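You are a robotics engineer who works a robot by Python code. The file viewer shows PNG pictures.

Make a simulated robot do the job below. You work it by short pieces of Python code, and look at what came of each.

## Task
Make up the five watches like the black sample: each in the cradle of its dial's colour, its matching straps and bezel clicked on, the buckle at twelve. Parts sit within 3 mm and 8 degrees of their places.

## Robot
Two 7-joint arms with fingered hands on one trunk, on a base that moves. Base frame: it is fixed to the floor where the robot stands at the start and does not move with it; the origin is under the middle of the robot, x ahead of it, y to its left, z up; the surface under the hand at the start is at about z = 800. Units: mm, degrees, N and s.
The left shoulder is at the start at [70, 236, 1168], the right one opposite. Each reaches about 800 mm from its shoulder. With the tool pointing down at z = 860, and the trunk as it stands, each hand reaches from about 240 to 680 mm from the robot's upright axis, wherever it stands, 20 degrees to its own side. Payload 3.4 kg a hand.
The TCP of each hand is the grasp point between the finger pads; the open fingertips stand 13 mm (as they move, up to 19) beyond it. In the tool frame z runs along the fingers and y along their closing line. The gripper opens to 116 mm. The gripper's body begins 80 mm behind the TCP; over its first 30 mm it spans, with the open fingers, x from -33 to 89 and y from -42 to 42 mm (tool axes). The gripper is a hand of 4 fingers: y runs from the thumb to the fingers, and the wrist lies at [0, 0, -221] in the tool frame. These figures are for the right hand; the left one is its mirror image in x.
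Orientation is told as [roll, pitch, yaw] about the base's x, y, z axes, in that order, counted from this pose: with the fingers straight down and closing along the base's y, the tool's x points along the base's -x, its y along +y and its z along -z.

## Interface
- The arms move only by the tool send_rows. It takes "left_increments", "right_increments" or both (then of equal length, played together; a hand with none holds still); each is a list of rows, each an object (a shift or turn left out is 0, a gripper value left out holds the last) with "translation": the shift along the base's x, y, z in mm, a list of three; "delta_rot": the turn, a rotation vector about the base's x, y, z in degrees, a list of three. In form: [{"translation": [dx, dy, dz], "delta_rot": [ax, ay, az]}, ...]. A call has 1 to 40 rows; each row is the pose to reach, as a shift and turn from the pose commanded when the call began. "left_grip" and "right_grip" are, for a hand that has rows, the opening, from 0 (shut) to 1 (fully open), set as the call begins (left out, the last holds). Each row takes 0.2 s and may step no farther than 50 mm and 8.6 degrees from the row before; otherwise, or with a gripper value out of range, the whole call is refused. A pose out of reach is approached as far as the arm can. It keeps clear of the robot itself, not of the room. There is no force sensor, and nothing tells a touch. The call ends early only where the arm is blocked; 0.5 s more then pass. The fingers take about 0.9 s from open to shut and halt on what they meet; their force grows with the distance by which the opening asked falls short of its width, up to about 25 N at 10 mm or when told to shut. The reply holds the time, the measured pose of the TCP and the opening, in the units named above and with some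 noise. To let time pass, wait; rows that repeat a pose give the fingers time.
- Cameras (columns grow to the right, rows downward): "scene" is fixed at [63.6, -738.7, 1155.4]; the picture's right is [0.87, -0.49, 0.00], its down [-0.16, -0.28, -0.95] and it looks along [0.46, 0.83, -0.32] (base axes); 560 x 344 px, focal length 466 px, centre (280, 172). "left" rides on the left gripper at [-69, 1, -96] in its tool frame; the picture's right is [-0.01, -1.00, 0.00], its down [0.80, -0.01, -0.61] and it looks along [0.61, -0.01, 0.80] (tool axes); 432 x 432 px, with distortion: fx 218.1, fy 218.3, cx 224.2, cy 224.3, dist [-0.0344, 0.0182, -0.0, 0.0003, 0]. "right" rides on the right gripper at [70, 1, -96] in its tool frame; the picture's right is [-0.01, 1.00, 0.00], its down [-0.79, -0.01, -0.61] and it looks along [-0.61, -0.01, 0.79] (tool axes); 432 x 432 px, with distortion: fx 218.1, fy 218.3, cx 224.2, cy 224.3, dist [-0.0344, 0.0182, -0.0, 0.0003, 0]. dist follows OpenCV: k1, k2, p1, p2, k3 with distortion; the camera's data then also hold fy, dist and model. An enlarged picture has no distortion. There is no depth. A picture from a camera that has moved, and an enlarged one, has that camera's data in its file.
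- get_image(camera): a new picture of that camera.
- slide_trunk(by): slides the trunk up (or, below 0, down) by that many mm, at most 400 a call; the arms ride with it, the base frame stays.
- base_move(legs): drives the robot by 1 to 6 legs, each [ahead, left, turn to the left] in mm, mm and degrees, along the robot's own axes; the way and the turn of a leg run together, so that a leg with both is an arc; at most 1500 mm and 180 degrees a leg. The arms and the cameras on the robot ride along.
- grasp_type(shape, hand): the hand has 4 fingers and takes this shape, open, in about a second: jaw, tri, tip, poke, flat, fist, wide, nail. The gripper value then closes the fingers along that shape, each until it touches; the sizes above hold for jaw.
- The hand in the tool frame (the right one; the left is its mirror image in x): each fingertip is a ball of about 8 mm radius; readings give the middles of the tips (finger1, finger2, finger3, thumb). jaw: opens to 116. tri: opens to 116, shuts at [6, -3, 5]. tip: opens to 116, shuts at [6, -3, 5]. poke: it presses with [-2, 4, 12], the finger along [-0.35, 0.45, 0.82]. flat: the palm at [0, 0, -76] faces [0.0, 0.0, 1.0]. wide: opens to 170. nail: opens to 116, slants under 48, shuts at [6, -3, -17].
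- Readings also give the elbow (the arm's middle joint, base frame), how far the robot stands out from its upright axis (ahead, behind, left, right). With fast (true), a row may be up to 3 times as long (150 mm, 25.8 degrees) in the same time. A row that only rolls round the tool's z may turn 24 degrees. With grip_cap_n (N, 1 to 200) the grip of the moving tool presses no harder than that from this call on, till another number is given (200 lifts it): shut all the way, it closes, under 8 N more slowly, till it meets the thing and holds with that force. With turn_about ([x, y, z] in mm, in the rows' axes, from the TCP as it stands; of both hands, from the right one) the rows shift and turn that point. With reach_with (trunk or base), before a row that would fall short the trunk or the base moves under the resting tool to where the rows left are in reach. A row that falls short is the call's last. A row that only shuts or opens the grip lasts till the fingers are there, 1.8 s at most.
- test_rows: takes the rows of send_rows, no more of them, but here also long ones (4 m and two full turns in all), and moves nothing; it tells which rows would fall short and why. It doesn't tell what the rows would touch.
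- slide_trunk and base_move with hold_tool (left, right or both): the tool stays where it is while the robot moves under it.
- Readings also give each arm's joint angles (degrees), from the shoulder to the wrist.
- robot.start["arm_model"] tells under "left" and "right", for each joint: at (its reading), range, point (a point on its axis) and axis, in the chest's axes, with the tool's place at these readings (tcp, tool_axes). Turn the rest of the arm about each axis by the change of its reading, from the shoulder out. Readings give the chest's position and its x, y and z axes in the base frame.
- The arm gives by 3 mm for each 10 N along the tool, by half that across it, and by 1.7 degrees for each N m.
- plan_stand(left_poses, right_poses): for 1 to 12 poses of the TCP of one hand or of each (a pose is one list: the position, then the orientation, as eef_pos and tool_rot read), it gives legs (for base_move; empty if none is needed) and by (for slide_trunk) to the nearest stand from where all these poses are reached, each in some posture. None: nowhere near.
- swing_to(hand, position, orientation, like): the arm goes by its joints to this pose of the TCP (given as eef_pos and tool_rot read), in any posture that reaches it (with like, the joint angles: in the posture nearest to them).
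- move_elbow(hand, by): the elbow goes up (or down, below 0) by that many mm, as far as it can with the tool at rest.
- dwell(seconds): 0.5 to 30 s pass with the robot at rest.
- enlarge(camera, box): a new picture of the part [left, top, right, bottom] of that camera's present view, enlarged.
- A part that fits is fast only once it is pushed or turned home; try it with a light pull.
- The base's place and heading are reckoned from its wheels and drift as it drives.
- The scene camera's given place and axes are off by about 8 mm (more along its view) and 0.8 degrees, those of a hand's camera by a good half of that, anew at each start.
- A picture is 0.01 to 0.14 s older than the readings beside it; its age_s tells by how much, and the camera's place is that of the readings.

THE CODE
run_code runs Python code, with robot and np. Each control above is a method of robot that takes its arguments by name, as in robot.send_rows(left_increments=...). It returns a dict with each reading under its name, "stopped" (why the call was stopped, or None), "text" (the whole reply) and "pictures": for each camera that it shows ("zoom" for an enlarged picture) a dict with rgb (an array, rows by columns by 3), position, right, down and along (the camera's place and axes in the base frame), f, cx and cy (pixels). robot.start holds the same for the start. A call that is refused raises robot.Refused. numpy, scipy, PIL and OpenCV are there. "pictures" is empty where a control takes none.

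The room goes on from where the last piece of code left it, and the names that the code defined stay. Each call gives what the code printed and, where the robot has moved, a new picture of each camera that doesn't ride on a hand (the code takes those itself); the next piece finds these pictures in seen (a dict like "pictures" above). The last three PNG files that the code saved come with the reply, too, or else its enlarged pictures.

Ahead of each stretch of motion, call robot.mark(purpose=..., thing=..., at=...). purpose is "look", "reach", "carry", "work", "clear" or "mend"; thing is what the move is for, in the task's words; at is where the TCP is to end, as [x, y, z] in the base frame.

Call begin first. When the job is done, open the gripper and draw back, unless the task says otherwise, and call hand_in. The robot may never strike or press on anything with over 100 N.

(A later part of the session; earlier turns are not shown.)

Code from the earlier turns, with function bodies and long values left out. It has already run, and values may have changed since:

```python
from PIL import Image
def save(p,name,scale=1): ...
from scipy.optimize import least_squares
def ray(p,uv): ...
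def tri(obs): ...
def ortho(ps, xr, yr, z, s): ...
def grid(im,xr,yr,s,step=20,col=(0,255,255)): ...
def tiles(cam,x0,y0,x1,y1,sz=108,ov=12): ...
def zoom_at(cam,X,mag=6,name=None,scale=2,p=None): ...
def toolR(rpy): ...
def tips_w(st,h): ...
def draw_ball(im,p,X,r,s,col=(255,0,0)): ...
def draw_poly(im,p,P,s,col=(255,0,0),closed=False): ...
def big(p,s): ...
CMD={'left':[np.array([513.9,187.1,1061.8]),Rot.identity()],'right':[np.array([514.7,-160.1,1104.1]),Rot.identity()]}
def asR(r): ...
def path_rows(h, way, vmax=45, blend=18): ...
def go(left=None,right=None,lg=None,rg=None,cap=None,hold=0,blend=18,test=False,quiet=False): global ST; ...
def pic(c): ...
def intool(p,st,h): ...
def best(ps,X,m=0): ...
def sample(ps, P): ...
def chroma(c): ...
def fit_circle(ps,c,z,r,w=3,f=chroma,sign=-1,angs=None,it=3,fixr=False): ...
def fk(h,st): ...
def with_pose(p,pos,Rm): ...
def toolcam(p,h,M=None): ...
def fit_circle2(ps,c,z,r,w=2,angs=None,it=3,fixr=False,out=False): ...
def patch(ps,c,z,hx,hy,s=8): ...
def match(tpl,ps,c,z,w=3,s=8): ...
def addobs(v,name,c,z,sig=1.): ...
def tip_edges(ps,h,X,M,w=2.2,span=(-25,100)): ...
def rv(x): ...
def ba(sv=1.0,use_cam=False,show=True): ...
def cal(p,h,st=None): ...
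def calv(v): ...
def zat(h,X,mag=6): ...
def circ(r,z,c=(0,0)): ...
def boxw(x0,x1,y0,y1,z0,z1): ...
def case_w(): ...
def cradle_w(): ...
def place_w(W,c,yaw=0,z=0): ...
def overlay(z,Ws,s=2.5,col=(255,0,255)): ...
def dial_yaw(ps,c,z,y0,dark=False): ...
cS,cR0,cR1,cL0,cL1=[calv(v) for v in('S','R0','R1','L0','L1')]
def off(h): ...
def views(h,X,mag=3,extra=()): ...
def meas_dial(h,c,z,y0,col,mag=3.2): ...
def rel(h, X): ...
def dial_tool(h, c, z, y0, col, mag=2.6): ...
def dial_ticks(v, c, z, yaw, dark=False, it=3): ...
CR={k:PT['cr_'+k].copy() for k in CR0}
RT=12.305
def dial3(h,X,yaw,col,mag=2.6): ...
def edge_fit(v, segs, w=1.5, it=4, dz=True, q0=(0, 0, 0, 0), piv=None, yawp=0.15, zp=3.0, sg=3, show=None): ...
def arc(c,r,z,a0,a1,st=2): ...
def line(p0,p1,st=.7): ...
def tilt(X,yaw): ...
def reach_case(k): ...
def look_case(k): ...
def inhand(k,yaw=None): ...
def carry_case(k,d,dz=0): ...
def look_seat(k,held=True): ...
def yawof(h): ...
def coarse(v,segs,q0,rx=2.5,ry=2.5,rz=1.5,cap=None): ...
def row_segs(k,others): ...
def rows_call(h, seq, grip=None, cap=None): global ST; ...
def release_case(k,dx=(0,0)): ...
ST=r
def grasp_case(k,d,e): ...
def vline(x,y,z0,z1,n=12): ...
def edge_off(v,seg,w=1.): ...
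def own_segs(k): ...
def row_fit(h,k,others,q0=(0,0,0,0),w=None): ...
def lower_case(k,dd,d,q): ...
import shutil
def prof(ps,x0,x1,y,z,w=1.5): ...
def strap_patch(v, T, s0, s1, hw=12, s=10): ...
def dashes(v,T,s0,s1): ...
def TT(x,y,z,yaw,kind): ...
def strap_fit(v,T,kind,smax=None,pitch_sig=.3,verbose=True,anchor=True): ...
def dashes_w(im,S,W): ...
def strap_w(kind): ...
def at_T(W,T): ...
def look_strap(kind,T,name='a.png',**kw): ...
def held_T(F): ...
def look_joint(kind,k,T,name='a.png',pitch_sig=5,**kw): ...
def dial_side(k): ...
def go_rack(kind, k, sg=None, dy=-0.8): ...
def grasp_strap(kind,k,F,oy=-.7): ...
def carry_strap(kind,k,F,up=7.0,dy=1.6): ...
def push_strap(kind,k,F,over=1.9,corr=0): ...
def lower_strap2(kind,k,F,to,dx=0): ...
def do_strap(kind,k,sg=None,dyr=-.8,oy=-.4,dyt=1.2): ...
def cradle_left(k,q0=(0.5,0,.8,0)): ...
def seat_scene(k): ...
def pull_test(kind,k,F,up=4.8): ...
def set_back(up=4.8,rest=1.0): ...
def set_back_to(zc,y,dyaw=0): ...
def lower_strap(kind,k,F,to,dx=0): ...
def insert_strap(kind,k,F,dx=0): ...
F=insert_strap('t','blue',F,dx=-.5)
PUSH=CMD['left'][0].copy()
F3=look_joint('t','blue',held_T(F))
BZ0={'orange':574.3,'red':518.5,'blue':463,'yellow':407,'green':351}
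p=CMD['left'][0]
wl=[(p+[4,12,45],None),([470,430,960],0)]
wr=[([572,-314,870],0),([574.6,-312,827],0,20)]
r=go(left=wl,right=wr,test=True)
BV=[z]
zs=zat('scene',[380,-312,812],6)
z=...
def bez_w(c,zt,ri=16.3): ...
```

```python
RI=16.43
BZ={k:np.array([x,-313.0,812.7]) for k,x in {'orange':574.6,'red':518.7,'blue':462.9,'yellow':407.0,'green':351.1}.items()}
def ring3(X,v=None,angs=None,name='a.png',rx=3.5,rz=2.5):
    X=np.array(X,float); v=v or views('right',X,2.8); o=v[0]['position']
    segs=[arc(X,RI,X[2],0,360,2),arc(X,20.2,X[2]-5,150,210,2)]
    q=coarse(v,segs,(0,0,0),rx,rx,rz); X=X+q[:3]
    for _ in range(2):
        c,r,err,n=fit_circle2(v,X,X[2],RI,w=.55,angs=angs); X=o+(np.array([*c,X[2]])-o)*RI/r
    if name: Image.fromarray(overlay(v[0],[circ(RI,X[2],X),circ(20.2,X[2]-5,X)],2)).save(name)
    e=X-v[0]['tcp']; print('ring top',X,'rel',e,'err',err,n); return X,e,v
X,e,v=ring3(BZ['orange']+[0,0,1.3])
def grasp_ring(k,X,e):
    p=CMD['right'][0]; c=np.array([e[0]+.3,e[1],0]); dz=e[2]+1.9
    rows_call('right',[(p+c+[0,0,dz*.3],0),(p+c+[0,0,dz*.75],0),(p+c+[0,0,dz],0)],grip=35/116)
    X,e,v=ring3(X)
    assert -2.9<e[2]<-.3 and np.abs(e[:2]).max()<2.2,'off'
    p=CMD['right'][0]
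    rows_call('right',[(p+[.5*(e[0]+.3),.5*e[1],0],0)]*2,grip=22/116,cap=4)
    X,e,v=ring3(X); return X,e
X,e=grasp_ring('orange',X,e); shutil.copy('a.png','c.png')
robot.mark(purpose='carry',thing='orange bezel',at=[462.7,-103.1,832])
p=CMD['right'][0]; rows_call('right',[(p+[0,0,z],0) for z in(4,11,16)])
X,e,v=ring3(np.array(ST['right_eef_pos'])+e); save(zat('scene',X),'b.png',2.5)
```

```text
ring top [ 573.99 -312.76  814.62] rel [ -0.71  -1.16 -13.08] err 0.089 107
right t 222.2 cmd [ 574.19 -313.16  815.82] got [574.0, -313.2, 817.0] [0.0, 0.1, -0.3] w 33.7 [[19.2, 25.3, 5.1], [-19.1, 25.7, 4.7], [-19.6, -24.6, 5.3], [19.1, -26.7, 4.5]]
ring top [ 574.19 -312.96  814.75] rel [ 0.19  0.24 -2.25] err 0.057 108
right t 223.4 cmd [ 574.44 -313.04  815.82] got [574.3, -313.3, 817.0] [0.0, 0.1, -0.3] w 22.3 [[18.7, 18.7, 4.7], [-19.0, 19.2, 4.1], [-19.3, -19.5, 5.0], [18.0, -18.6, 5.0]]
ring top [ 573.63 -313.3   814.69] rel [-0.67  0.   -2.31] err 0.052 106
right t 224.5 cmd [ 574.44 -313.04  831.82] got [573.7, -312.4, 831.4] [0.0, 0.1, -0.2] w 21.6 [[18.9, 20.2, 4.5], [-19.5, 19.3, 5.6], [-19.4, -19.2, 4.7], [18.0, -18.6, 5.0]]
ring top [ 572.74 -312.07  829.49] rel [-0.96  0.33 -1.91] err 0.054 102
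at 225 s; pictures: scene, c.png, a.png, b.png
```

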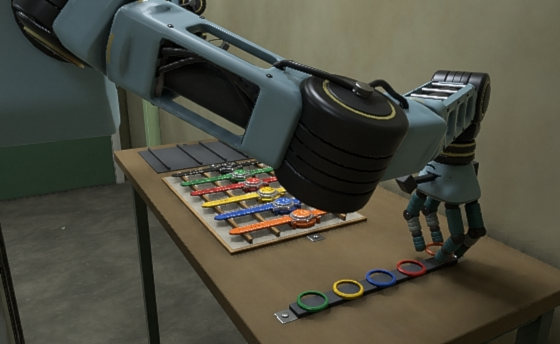

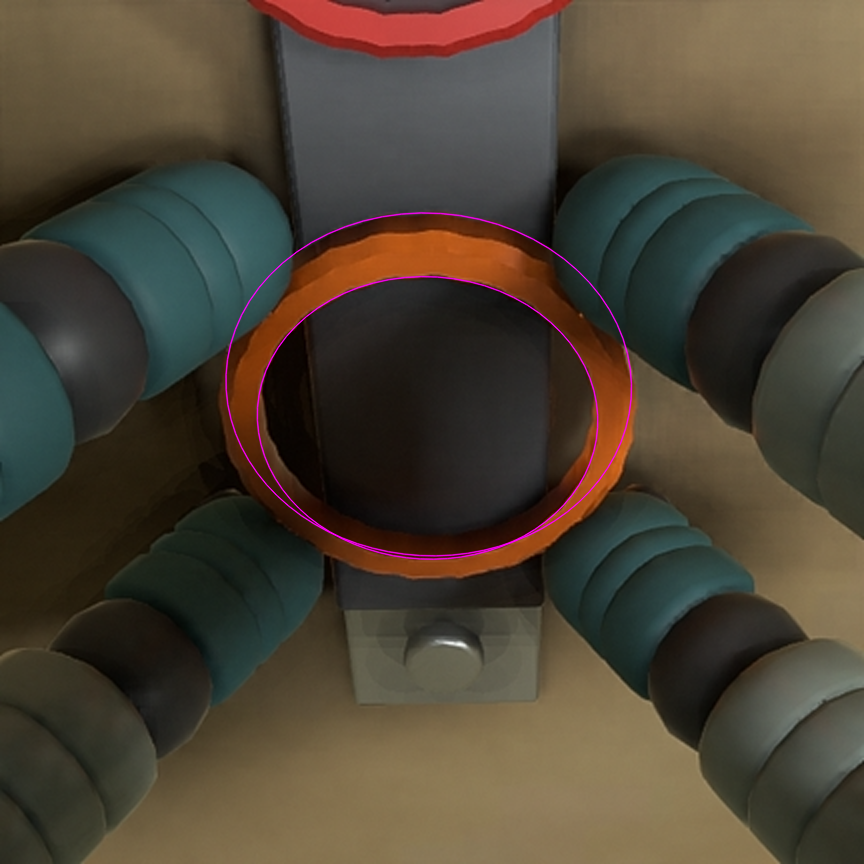

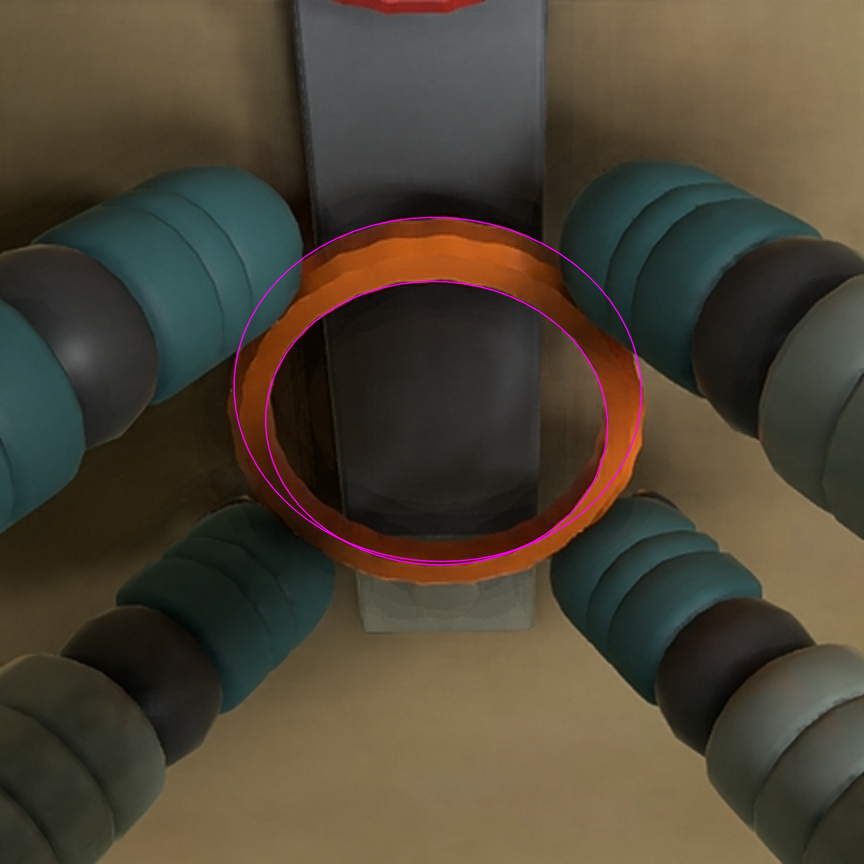

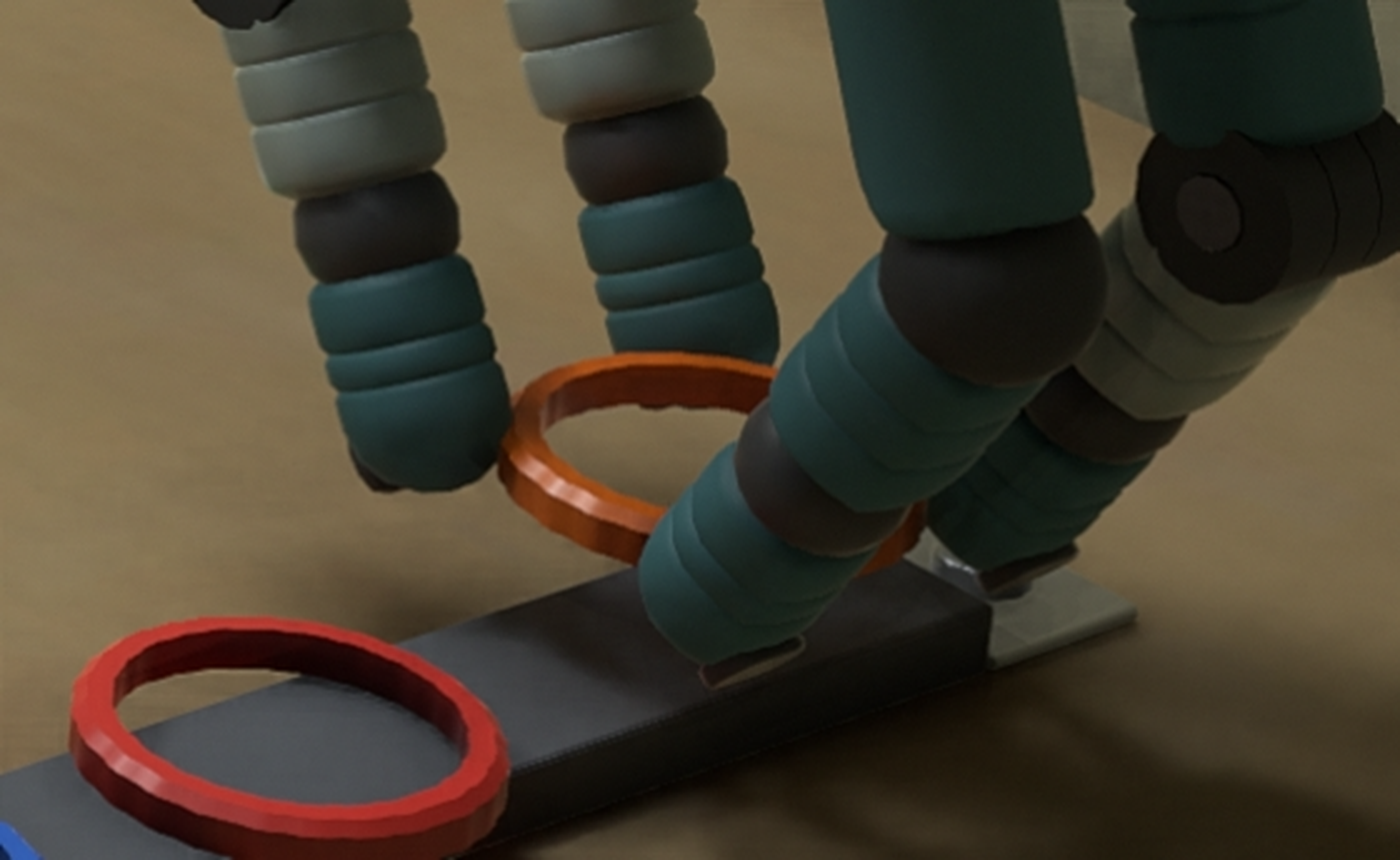

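```python
print(CMD['right'][0], yawof('right'))
print({k:v for k,v in ST.items() if k not in ('pictures','text')})
p=robot.get_image(camera='right')['pictures']['right']
save(p,'a.png',2)
```

```text
[ 574.44 -313.04  831.82] 0.0
{'stopped': None, 't': 224.5, 'left_eef_pos': [470.1, 428.3, 959.2], 'left_tool_rot': [0.1, 0.2, 0.0], 'left_width': 27.4, 'left_shape': 'jaw', 'left_fingertips': [[-18.8, 20.6, 5.7], [19.3, 21.3, 5.1], [19.0, -21.0, 3.5], [-18.9, -20.9, 4.0]], 'left_joint angles': [68.9, 86.7, -64.8, 107.5, -90.0, 94.3, -69.5], 'left_elbow': [173.1, 506.4, 1158.7], 'right_eef_pos': [573.7, -312.4, 831.4], 'right_tool_rot': [0.0, 0.1, -0.2], 'right_width': 21.6, 'right_shape': 'tri', 'right_fingertips': [[18.9, 20.2, 4.5], [-19.5, 19.3, 5.6], [-19.4, -19.2, 4.7], [18.0, -18.6, 5.0]], 'right_joint angles': [50.7, 50.2, -53.7, 86.3, -114.1, 92.2, 118.0], 'right_elbow': [289.4, -431.0, 1054.4], "right joints allow a turn about the tool's z of": [80.0, -290.0], 'trunk travel left (down, up)': [-670.0, 270.0], 'robot x, y, heading': [61.4, -1.9, 0.1], 'stands out': [561.0, 263.0, 568.0, 505.0], 'chest position': [63.6, -0.3, 1163.6], 'chest axes': [[1.0, -0.0004, -0.0024], [0.0004, 1.0, -0.0005], [0.0024, 0.0005, 1.0]]}
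at 225 s; pictures: a.png
```

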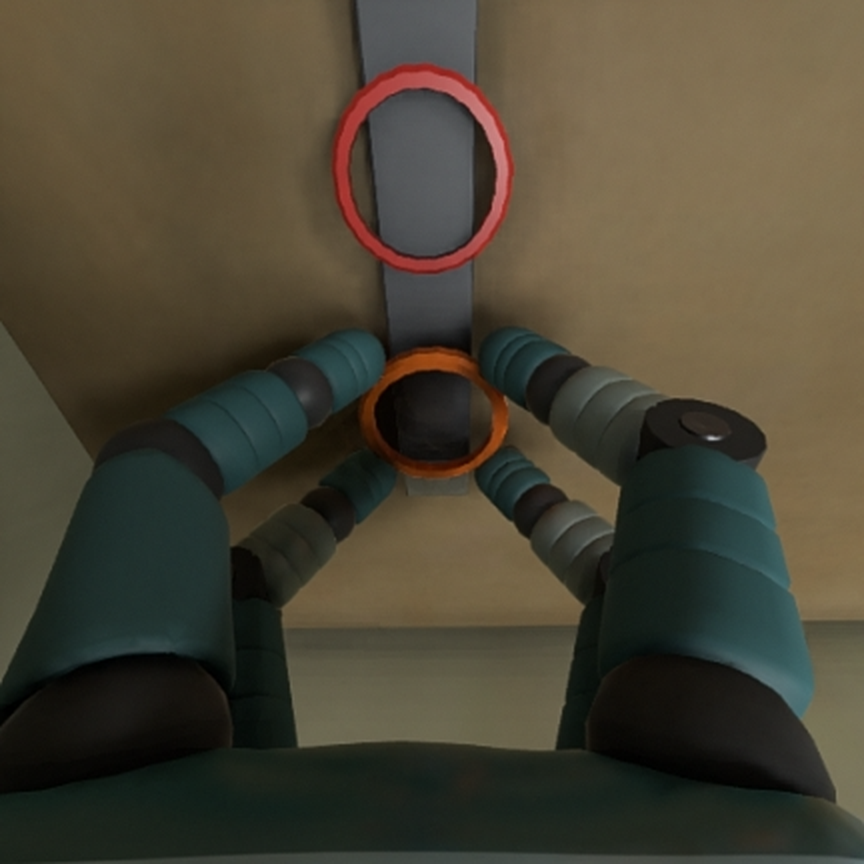

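```python
k='orange'
tgt=np.array([CR[k][0]-e[0],CR[k][1]-e[1],841.0])
robot.mark(purpose='carry',thing='orange bezel',at=[*tgt[:2].round(1).tolist(),833.0])
p=CMD['right'][0].copy()
go(right=[(np.array([p[0]-8,p[1]+15,862]),0),(np.array([tgt[0]+3,tgt[1]-12,864]),0),(tgt,0,60)],rg=20/116,cap=4)
X,e,v=ring3(CMD['right'][0]+e)
save(zat('scene',CR[k]+[0,0,14]),'b.png',1.5)
```

```text
right t 226.7 cmd [ 463.63 -103.46  841.  ] got [462.0, -100.7, 842.7] [-0.1, 0.2, -0.3] w 21.1 [[18.9, 18.3, 4.9], [-19.4, 18.3, 5.2], [-19.1, -18.2, 4.9], [17.7, -18.7, 4.5]]
ring top [ 461.48 -100.54  840.65] rel [-0.52  0.16 -2.05] err 0.093 108
at 227 s; pictures: scene, a.png, b.png
```

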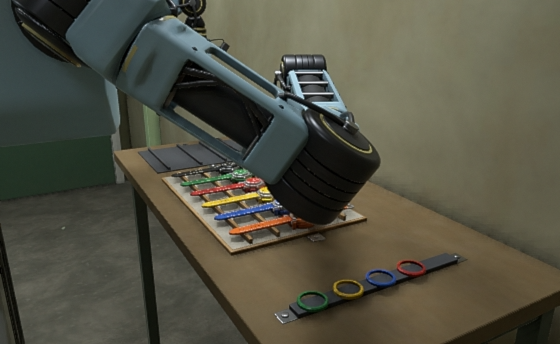

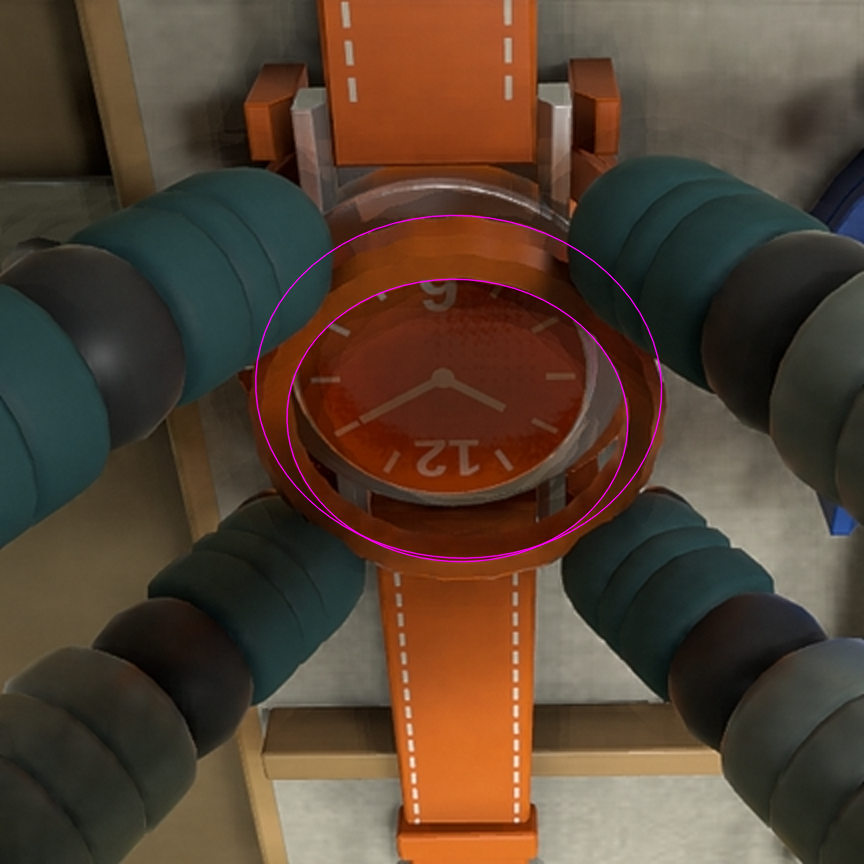

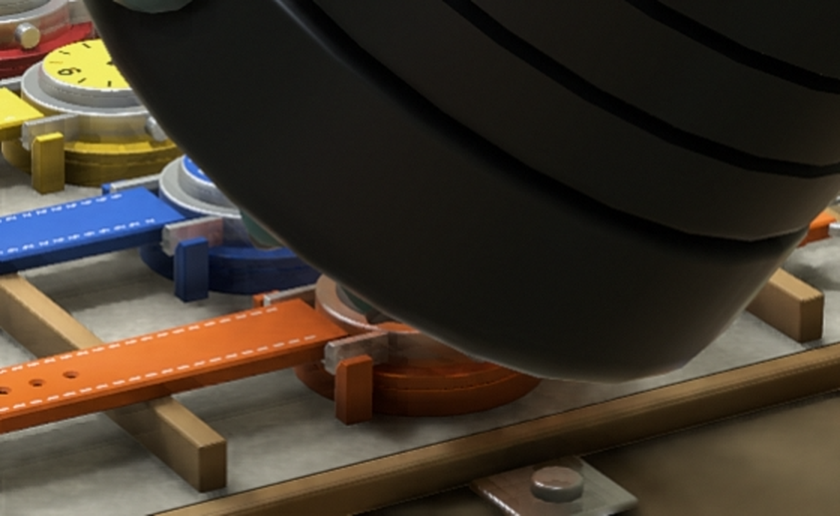

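```python
def dial_ticks2(v,c,z,yaw,ks,dark=False,it=3):
    c=np.array(c[:2],float); R_=RT; 
    for _ in range(it):
        pts=[];ok=[]
        for k in ks:
            a=np.radians(yaw+30*k); e=np.array([np.cos(a),np.sin(a)]); n=np.array([-e[1],e[0]])
            u,w=np.meshgrid(np.arange(-2.05,2.06,.1),np.arange(-1.3,1.31,.1)); P=c+(R_+u)[...,None]*e+w[...,None]*n
            s=sample(v,np.concatenate([P,np.full(u.shape+(1,),z)],-1)); g=s[...,1:].mean(-1) if not dark else -s[...,:2].mean(-1)
            if np.isnan(g).any(): continue
            lo=np.median(g); hi=np.percentile(g,96); wt=np.clip((g-lo)/(hi-lo+1e-6)-.35,0,.35)
            if hi-lo>8: pts.append((P*wt[...,None]).sum((0,1))/wt.sum()); ok.append(k)
        pts=np.array(pts);ok=np.array(ok)
        f=lambda q:(q[:2]+q[2]*np.stack([np.cos(np.radians(q[3]+30*ok)),np.sin(np.radians(q[3]+30*ok))],1)-pts).ravel()
        s=least_squares(f,[*c,R_,yaw],loss='cauchy',f_scale=.08); c=s.x[:2];R_=s.x[2];yaw=s.x[3]
    return c,round(R_,3),round(yaw,2),round(float(np.median(np.abs(s.fun))),3),len(ok)
def dial_in(k,v,D=None,ks=(1,2,3,8,9,11),rng=4):
    # dial centre (3D) seen by the right camera; coarse search on the ticks, then the fine fit
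    D=np.array([*CR[k][:2],828.9]) if D is None else np.array(D,float); o=v[0]['position']; dark=k=='yellow'
    a=np.radians(30*np.array(ks)); E=np.stack([np.cos(a),np.sin(a),0*a],1); N=np.stack([-np.sin(a),np.cos(a),0*a],1)
    T=np.concatenate([E*(RT+u) for u in(-.8,0,.8)]); NN=np.concatenate([N]*3)
    G=np.stack(np.meshgrid(np.arange(-rng,rng+.01,.2),np.arange(-rng,rng+.01,.2),[0.],indexing='ij'),-1).reshape(-1,3)+D
    val=lambda P:(lambda s:(s[...,1:].mean(-1) if not dark else -s[...,:2].mean(-1)))(sample(v,P))
    P=G[:,None]+T[None]; c0=val(P); sc=np.clip(np.minimum(c0-val(P+1.0*NN),c0-val(P-1.0*NN)),-5,25); D=G[np.nanargmax(np.nanmean(sc,1))]; yaw=0
    for _ in range(2):
        c,r,yaw,er,n=dial_ticks2(v,D,D[2],yaw,ks,dark); D=o+(np.array([*c,D[2]])-o)*RT/r
    print('dial',D,'yaw',yaw,'err',er,n); return D,yaw
D,yw=dial_in('orange',v)
print('ring-dial',X-D, 'RT',RT)
Image.fromarray(overlay(v[0],[circ(RI,X[2],X),circ(RT,D[2],D),circ(16,D[2],D),circ(.5,D[2],D)],2)).save('a.png')
```

```text
dial [ 463.03 -102.41  828.33] yaw 0.32 err 0.073 6
ring-dial [-1.54  1.87 12.32] RT 12.305
at 227 s; pictures: a.png
```

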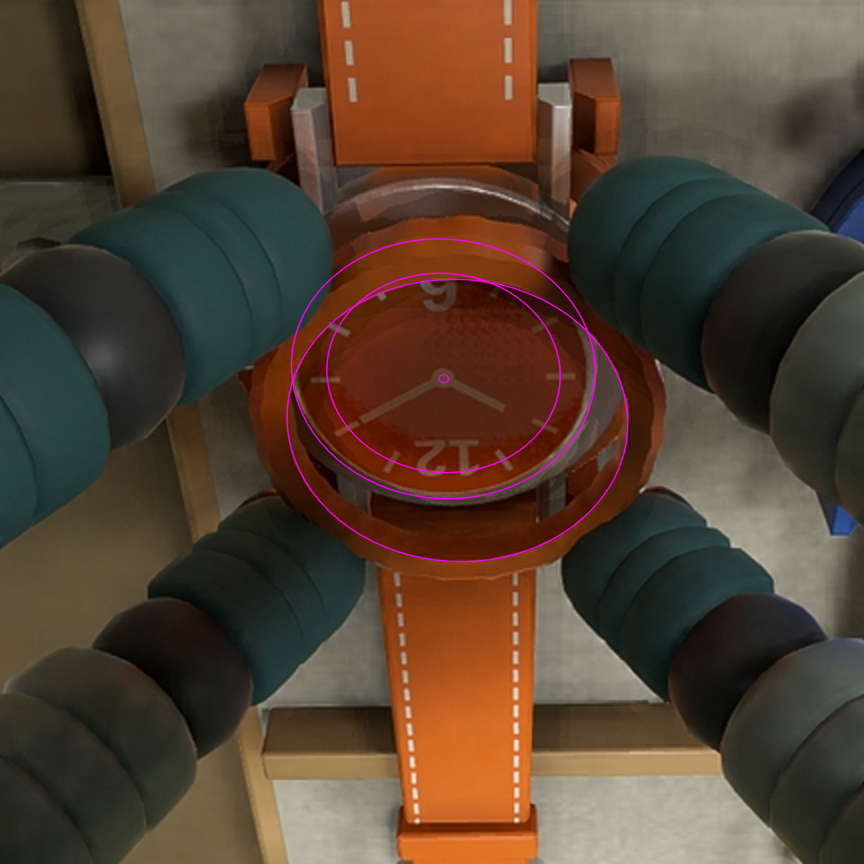

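```python
p=CMD['right'][0].copy(); d=np.array([1.3,-1.6,-5.0])
rows_call('right',[(p+d*.5,0),(p+d,0)])
X,e,v=ring3(np.array(ST['right_eef_pos'])+e)
D,yw=dial_in('orange',v,D,ks=(1,2,3,8,9,11))
print('ring-dial',X-D)
Image.fromarray(overlay(v[0],[circ(RI,X[2],X),circ(RT,D[2],D),circ(16,D[2],D),circ(.5,D[2],D)],2)).save('a.png')
```

```text
right t 227.5 cmd [ 464.93 -105.06  836.  ] got [464.6, -104.3, 837.4] [0.0, 0.1, -0.2] w 19.8 [[18.9, 18.3, 4.9], [-19.4, 18.3, 5.2], [-19.1, -18.2, 4.9], [19.4, -18.3, 5.7]]
ring top [ 463.68 -104.11  835.52] rel [-0.92  0.19 -1.88] err 0.091 109
dial [ 462.12 -103.66  829.03] yaw 0.05 err 0.037 6
ring-dial [ 1.56 -0.45  6.5 ]
at 227 s; pictures: scene, a.png
```

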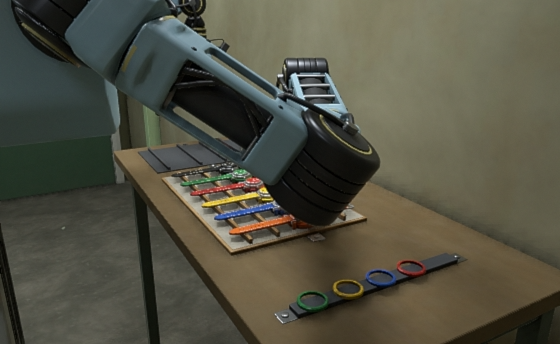

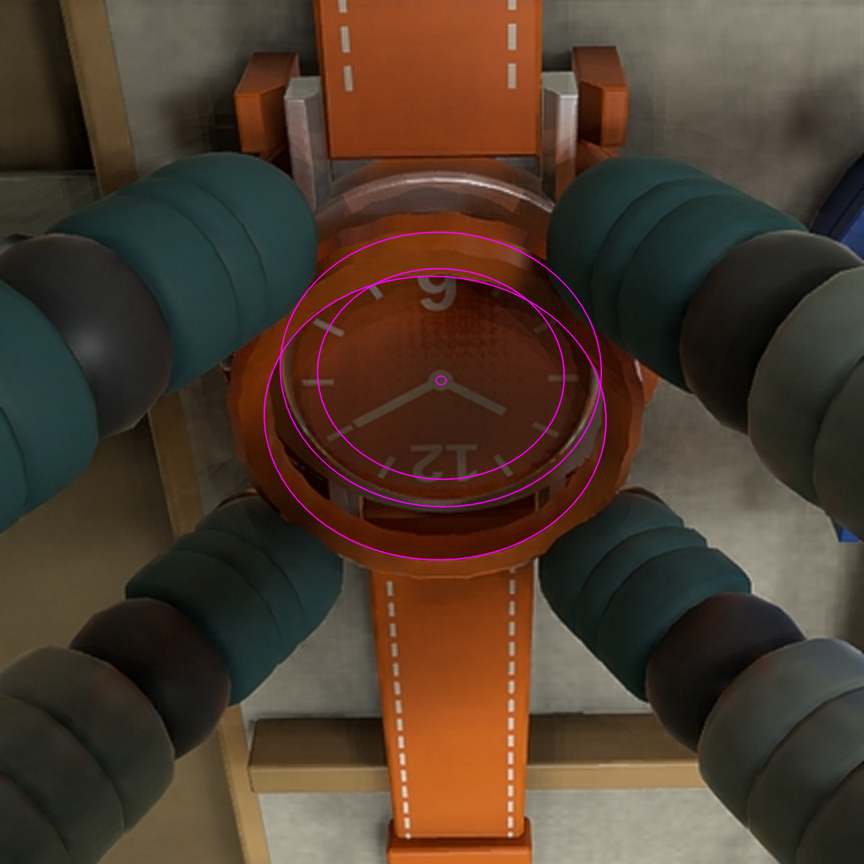

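```python
def meas(k,D,name='a.png',ks=(1,2,3,8,9,11)):
    global e
    X,e,v=ring3(np.array(ST['right_eef_pos'])+e,name=None)
    D,yw=dial_in(k,v,D,ks=ks)
    print('ring-dial',X-D)
    Image.fromarray(overlay(v[0],[circ(RI,X[2],X),circ(.5,D[2],D)],2)).save(name)
    return X,D,v
p=CMD['right'][0].copy(); d=np.array([-.9,.25,-1.0])
rows_call('right',[(p+d,0)])
X,D,v=meas('orange',D)
```

```text
right t 228.3 cmd [ 464.03 -104.81  835.  ] got [462.7, -104.3, 836.9] [0.0, 0.1, -0.2] w 19.5 [[18.9, 18.3, 4.9], [-19.4, 18.3, 5.2], [-19.1, -18.2, 4.9], [18.6, -18.2, 4.6]]
ring top [ 461.97 -104.03  835.16] rel [-0.73  0.27 -1.74] err 0.063 111
dial [ 460.84 -103.32  830.14] yaw 0.26 err 0.036 6
ring-dial [ 1.12 -0.7   5.01]
at 228 s; pictures: scene, a.png
```

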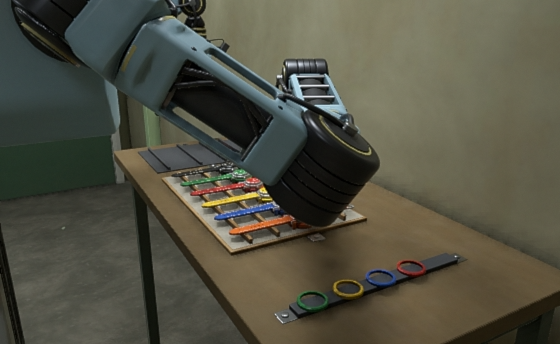

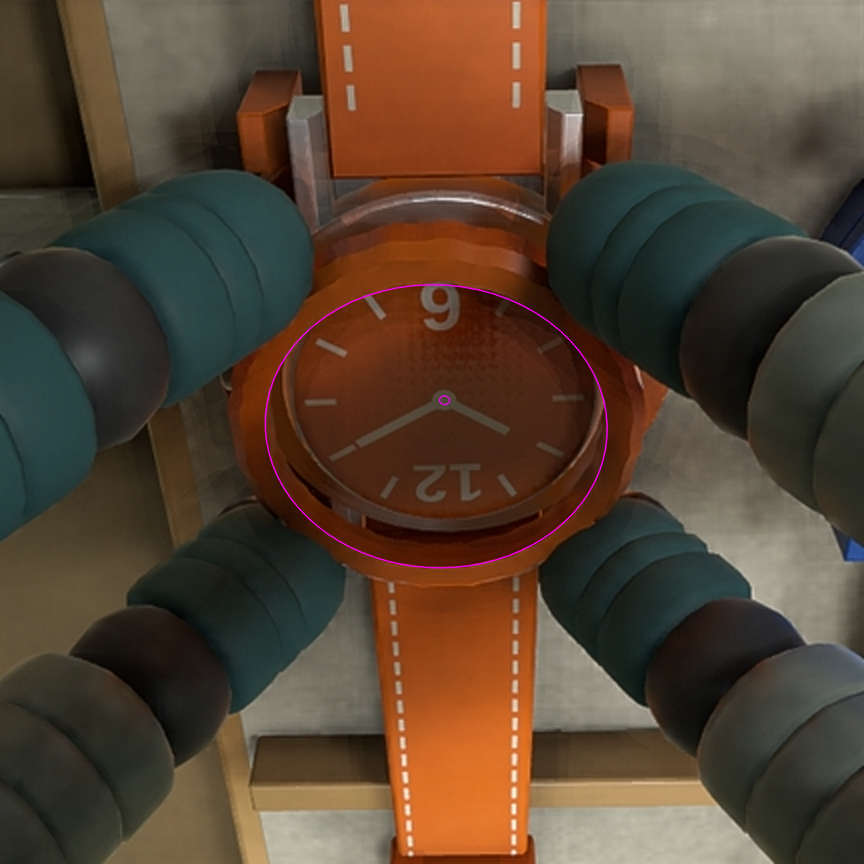

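```python
p=CMD['right'][0].copy(); d=np.array([-.55,.5,0])
rows_call('right',[(p+d+[0,0,-.3],0),(p+d+[0,0,-1.7],0),(p+d+[0,0,-3.0],0)])
X,D,v=meas('orange',D,ks=(1,2,3,4,5,7,8,9,11))
```

```text
right t 229.8 cmd [ 463.48 -104.31  832.  ] got [462.3, -103.7, 833.7] [0.0, 0.1, -0.2] w 19.1 [[18.9, 18.3, 4.9], [-19.4, 18.3, 5.2], [-19.1, -18.2, 4.9], [18.9, -18.3, 4.6]]
ring top [ 461.47 -103.47  831.56] rel [-0.83  0.23 -2.14] err 0.088 103
dial [ 461.61 -103.08  829.47] yaw 0.07 err 0.042 9
ring-dial [-0.14 -0.39  2.09]
at 230 s; pictures: scene, a.png
```

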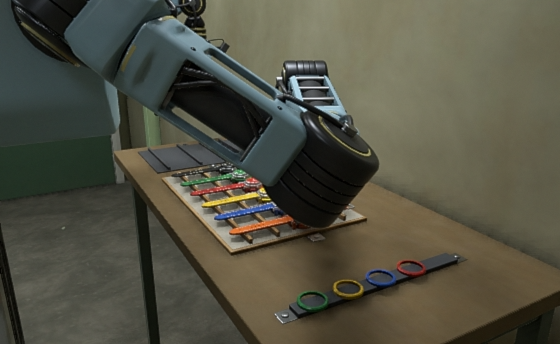

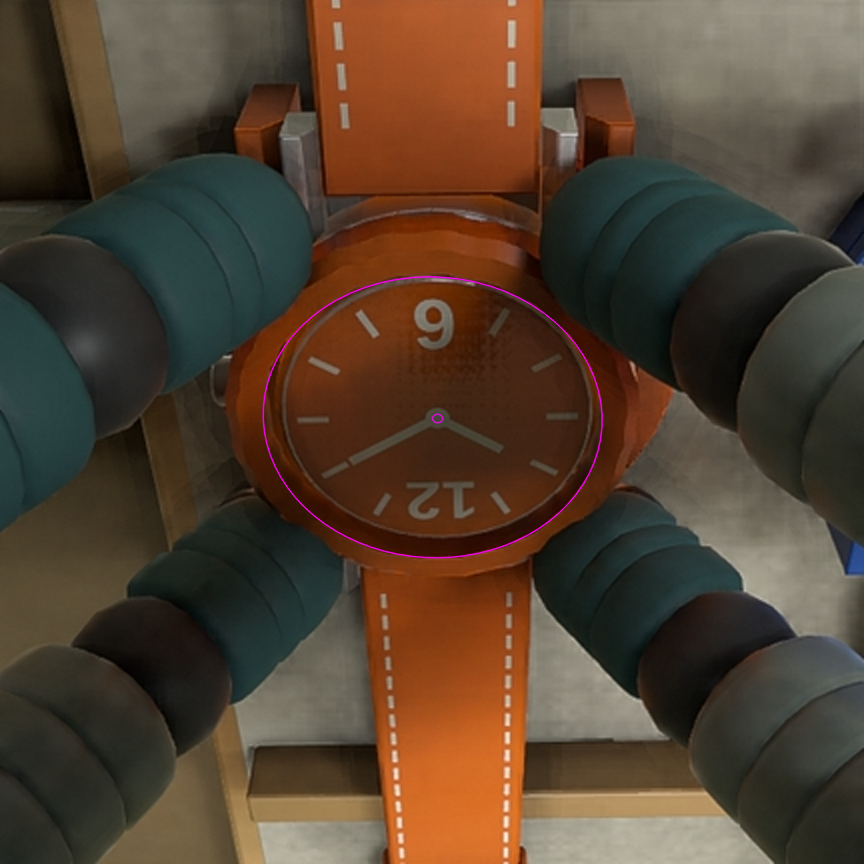

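```python
p0=CMD['right'][0].copy()
robot.mark(purpose='work',thing='orange bezel',at=(p0+[0,0,4.5]).round(1).tolist())
c=np.array([e[0]+.3,e[1]+.2,0])
rows_call('right',[(p0,0),(p0+[0,0,2],0),(p0+c*.5+[0,0,8],0),(p0+c+[0,0,13.5],0)],grip=31/116,cap=15)
def meas_on(k,D,name='a.png',ks=(1,2,3,4,5,7,8,9,11),dz=1.5,angs=None):
    v=views('right',D,2.8)
    D,yw=dial_in(k,v,D,ks=ks,rng=2.5)
    X=D+[0,0,dz]; o=v[0]['position']
    segs=[arc(X,RI,X[2],0,360,2)]
    for w in(.9,.5):
        c,r,err,n=fit_circle2(v,X,X[2],RI,w=w,angs=angs); X=o+(np.array([*c,X[2]])-o)*RI/r
    print('ring-dial',X-D,'err',err,n,'dial-tcp',D-v[0]['tcp'])
    Image.fromarray(overlay(v[0],[circ(RI,X[2],X),circ(.5,D[2],D)],2)).save(name)
    return X,D,v
X,D,v=meas_on('orange',D,dz=2)
save(v[0],'b.png',2); V_before=v
```

```text
right t 231.5 cmd [ 462.94 -103.88  845.5 ] got [462.8, -105.3, 845.5] [0.0, 0.1, -0.3] w 31.2 [[19.2, 24.0, 5.0], [-19.1, 23.5, 4.7], [-19.4, -24.1, 4.6], [18.5, -24.2, 4.7]]
dial [ 462.33 -104.15  829.76] yaw 0.05 err 0.033 9
ring-dial [ 1.67 -0.52 -1.63] err 0.144 117 dial-tcp [ -0.47   1.15 -15.74]
at 232 s; pictures: scene, a.png, b.png
```

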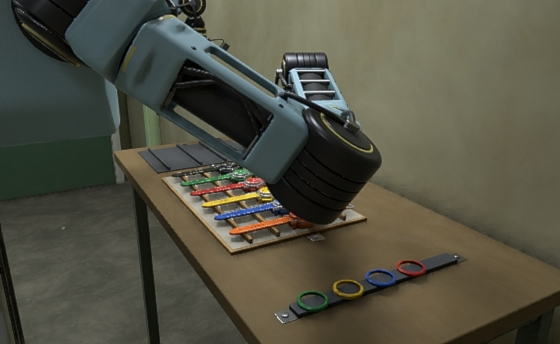

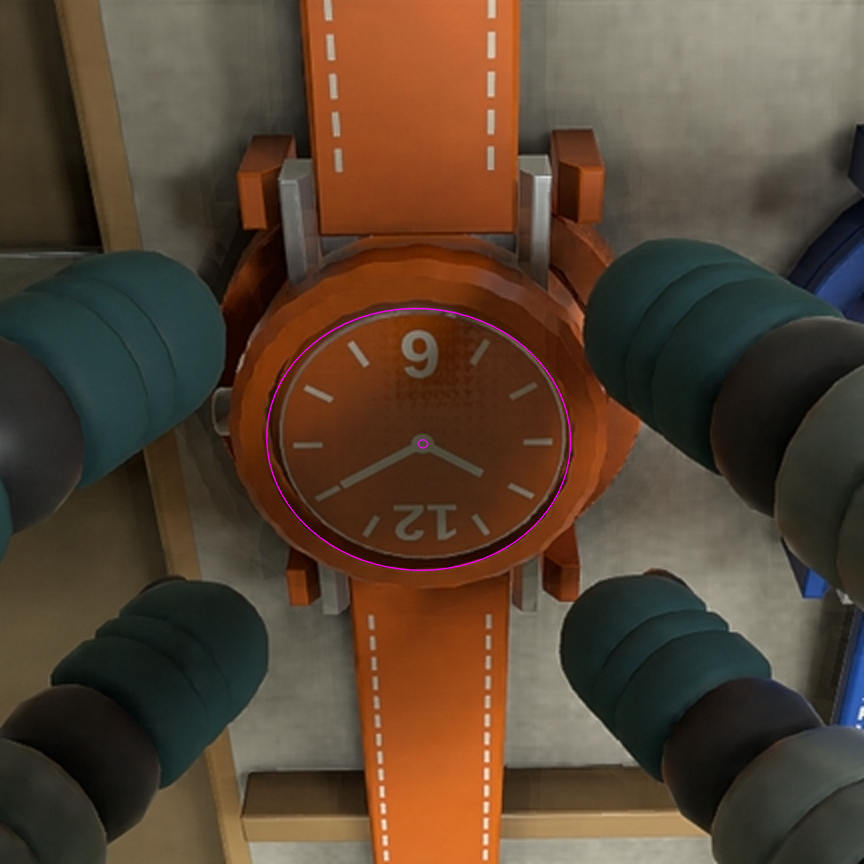

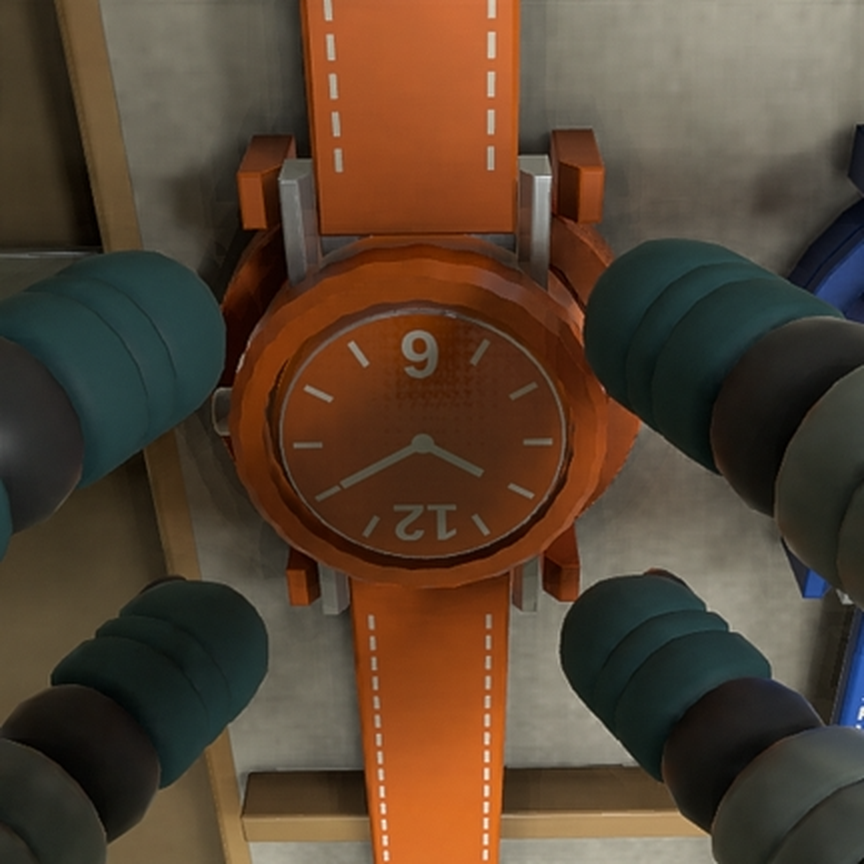

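```python
p1=CMD['right'][0].copy(); c=np.array([-.2,.6,0])
rows_call('right',[(p1+c*.5,0),(p1+c,0),(p1+c+[0,0,-2],0),(p1+c+[0,0,-5],0),(p1+c+[0,0,-8],0),(p1+c+[0,0,-8],0)],grip=0,cap=15)
v=views('right',D,2.8); save(v[0],'a.png',2)
D2,yw=dial_in('orange',v,D,ks=(2,3,4,8,9),rng=2.5); print('dial-tcp',D2-v[0]['tcp'])
```

```text
right t 233.9 cmd [ 462.74 -103.28  837.5 ] got [463.2, -103.6, 843.4] [0.1, 0.1, -0.3] w 0.2 [[19.2, 4.0, 3.7], [-19.8, 4.5, 3.4], [-18.8, -5.3, 4.5], [17.8, -4.9, 3.9]]
dial [ 482.82 -103.99  803.36] yaw 10.85 err 0.019 3
dial-tcp [ 19.62  -0.39 -40.04]
at 234 s; pictures: scene, a.png
```

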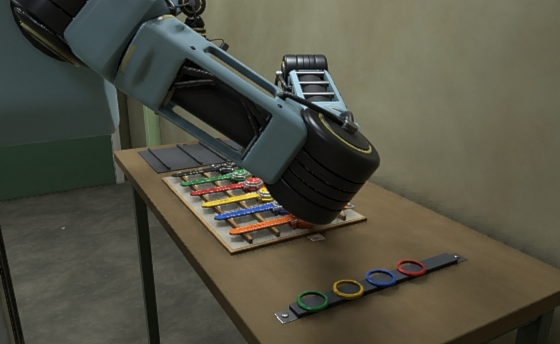

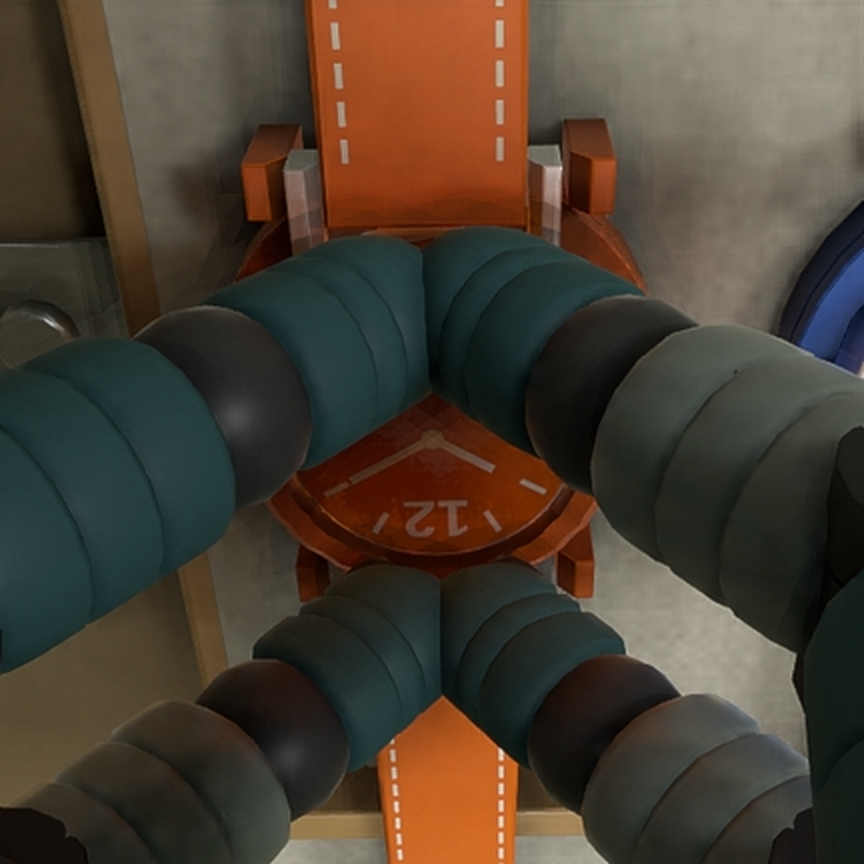

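```python
p2=CMD['right'][0].copy()
rows_call('right',[(p2+[0,0,4],0),(p2+[0,0,8],0)])
rows_call('right',[(p2+[0,0,8.5],0)],grip=31/116)
X,D,v=meas_on('orange',D,dz=1)
save(v[0],'b.png',2)
```

```text
right t 234.8 cmd [ 462.74 -103.28  845.5 ] got [461.6, -104.4, 845.3] [0.0, 0.1, -0.2] w 0.2 [[19.3, 4.7, 5.4], [-19.8, 4.5, 3.4], [-18.8, -5.3, 4.5], [17.8, -4.9, 3.9]]
right t 235.9 cmd [ 462.74 -103.28  846.  ] got [462.6, -103.7, 846.3] [0.0, 0.1, -0.2] w 30.9 [[18.7, 23.2, 5.3], [-18.8, 22.8, 4.7], [-18.8, -23.2, 4.9], [18.2, -23.6, 5.2]]
dial [ 461.23 -104.03  829.15] yaw 0.1 err 0.021 9
ring-dial [-0.08 -0.03  1.07] err 0.054 112 dial-tcp [ -1.37  -0.33 -17.15]
at 236 s; pictures: scene, a.png, b.png
```

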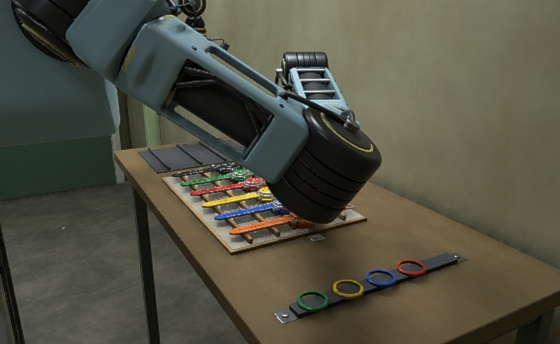

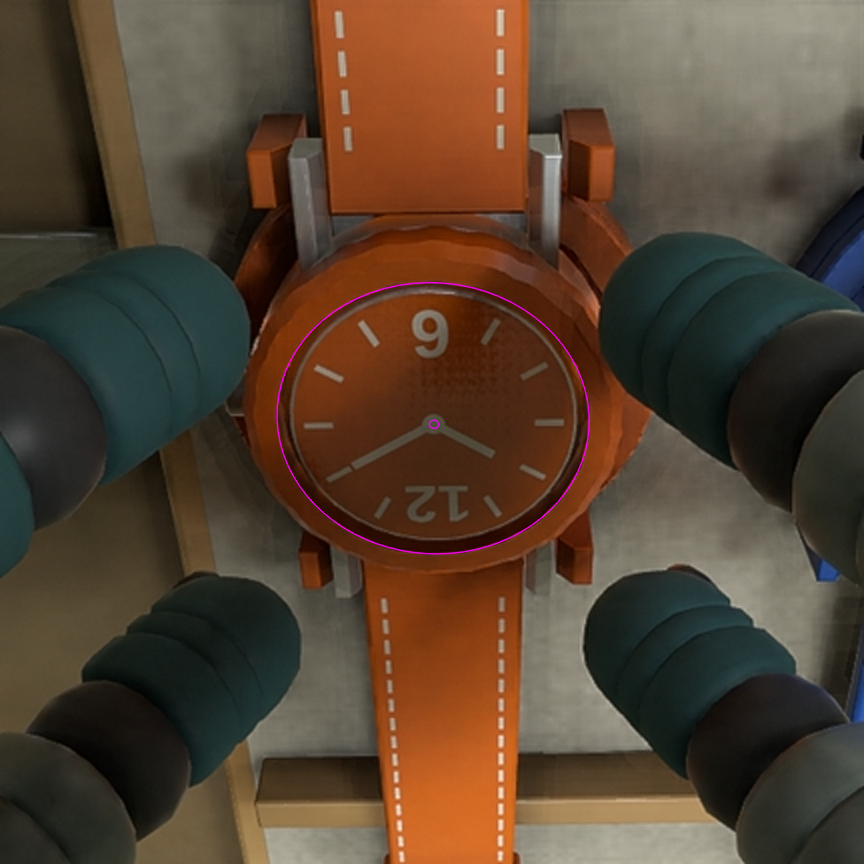

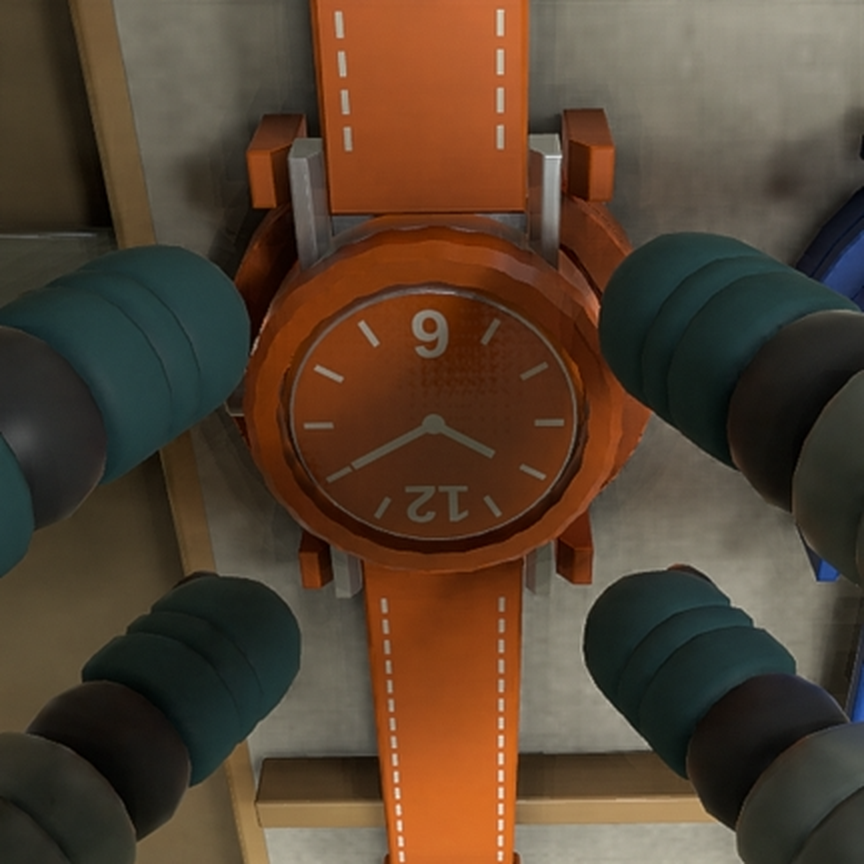

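```python
p3=CMD['right'][0].copy(); c=np.array([-.3,-.2,0])
robot.mark(purpose='work',thing='orange bezel (light pull)',at=(p3+c+[0,0,-13.2]).round(1).tolist())
rows_call('right',[(p3+c+[0,0,-6],0),(p3+c+[0,0,-11],0),(p3+c+[0,0,-13.2],0)])
p4=CMD['right'][0].copy()
rows_call('right',[(p4,0)],grip=19/116,cap=4)
X,D,v=meas_on('orange',D,dz=1,name='b.png'); V1=v
rows_call('right',[(p4+[0,0,1.2],0),(p4+[0,0,2.6],0)])
X,D,v=meas_on('orange',D+[0,0,1],dz=1); V2=v
```

```text
right t 236.8 cmd [ 462.44 -103.48  832.8 ] got [462.6, -104.3, 833.4] [0.0, 0.1, -0.1] w 31.3 [[18.7, 23.2, 5.3], [-18.8, 22.8, 4.7], [-18.8, -23.2, 4.9], [18.2, -23.6, 5.2]]
right t 237.6 cmd [ 462.44 -103.48  832.8 ] got [462.6, -104.0, 833.2] [0.0, 0.1, -0.2] w 22.3 [[19.3, 18.1, 5.4], [-18.6, 18.1, 4.1], [-19.3, -18.5, 4.2], [18.2, -19.1, 3.8]]
dial [ 461.92 -103.91  829.31] yaw -0.07 err 0.055 9
ring-dial [ 1.2   0.14 -0.39] err 0.14 111 dial-tcp [-0.68  0.09 -3.89]
right t 238.7 cmd [ 462.44 -103.48  835.4 ] got [462.8, -105.4, 837.0] [0.0, 0.1, -0.2] w 22.3 [[19.3, 18.1, 5.4], [-18.6, 18.1, 4.1], [-19.3, -18.5, 4.2], [18.2, -19.1, 3.8]]
dial [ 461.9  -105.52  833.55] yaw -0.12 err 0.063 9
ring-dial [ 1.03  0.09 -0.2 ] err 0.11 110 dial-tcp [-0.9  -0.12 -3.45]
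at 239 s; pictures: scene, b.png, a.png
```

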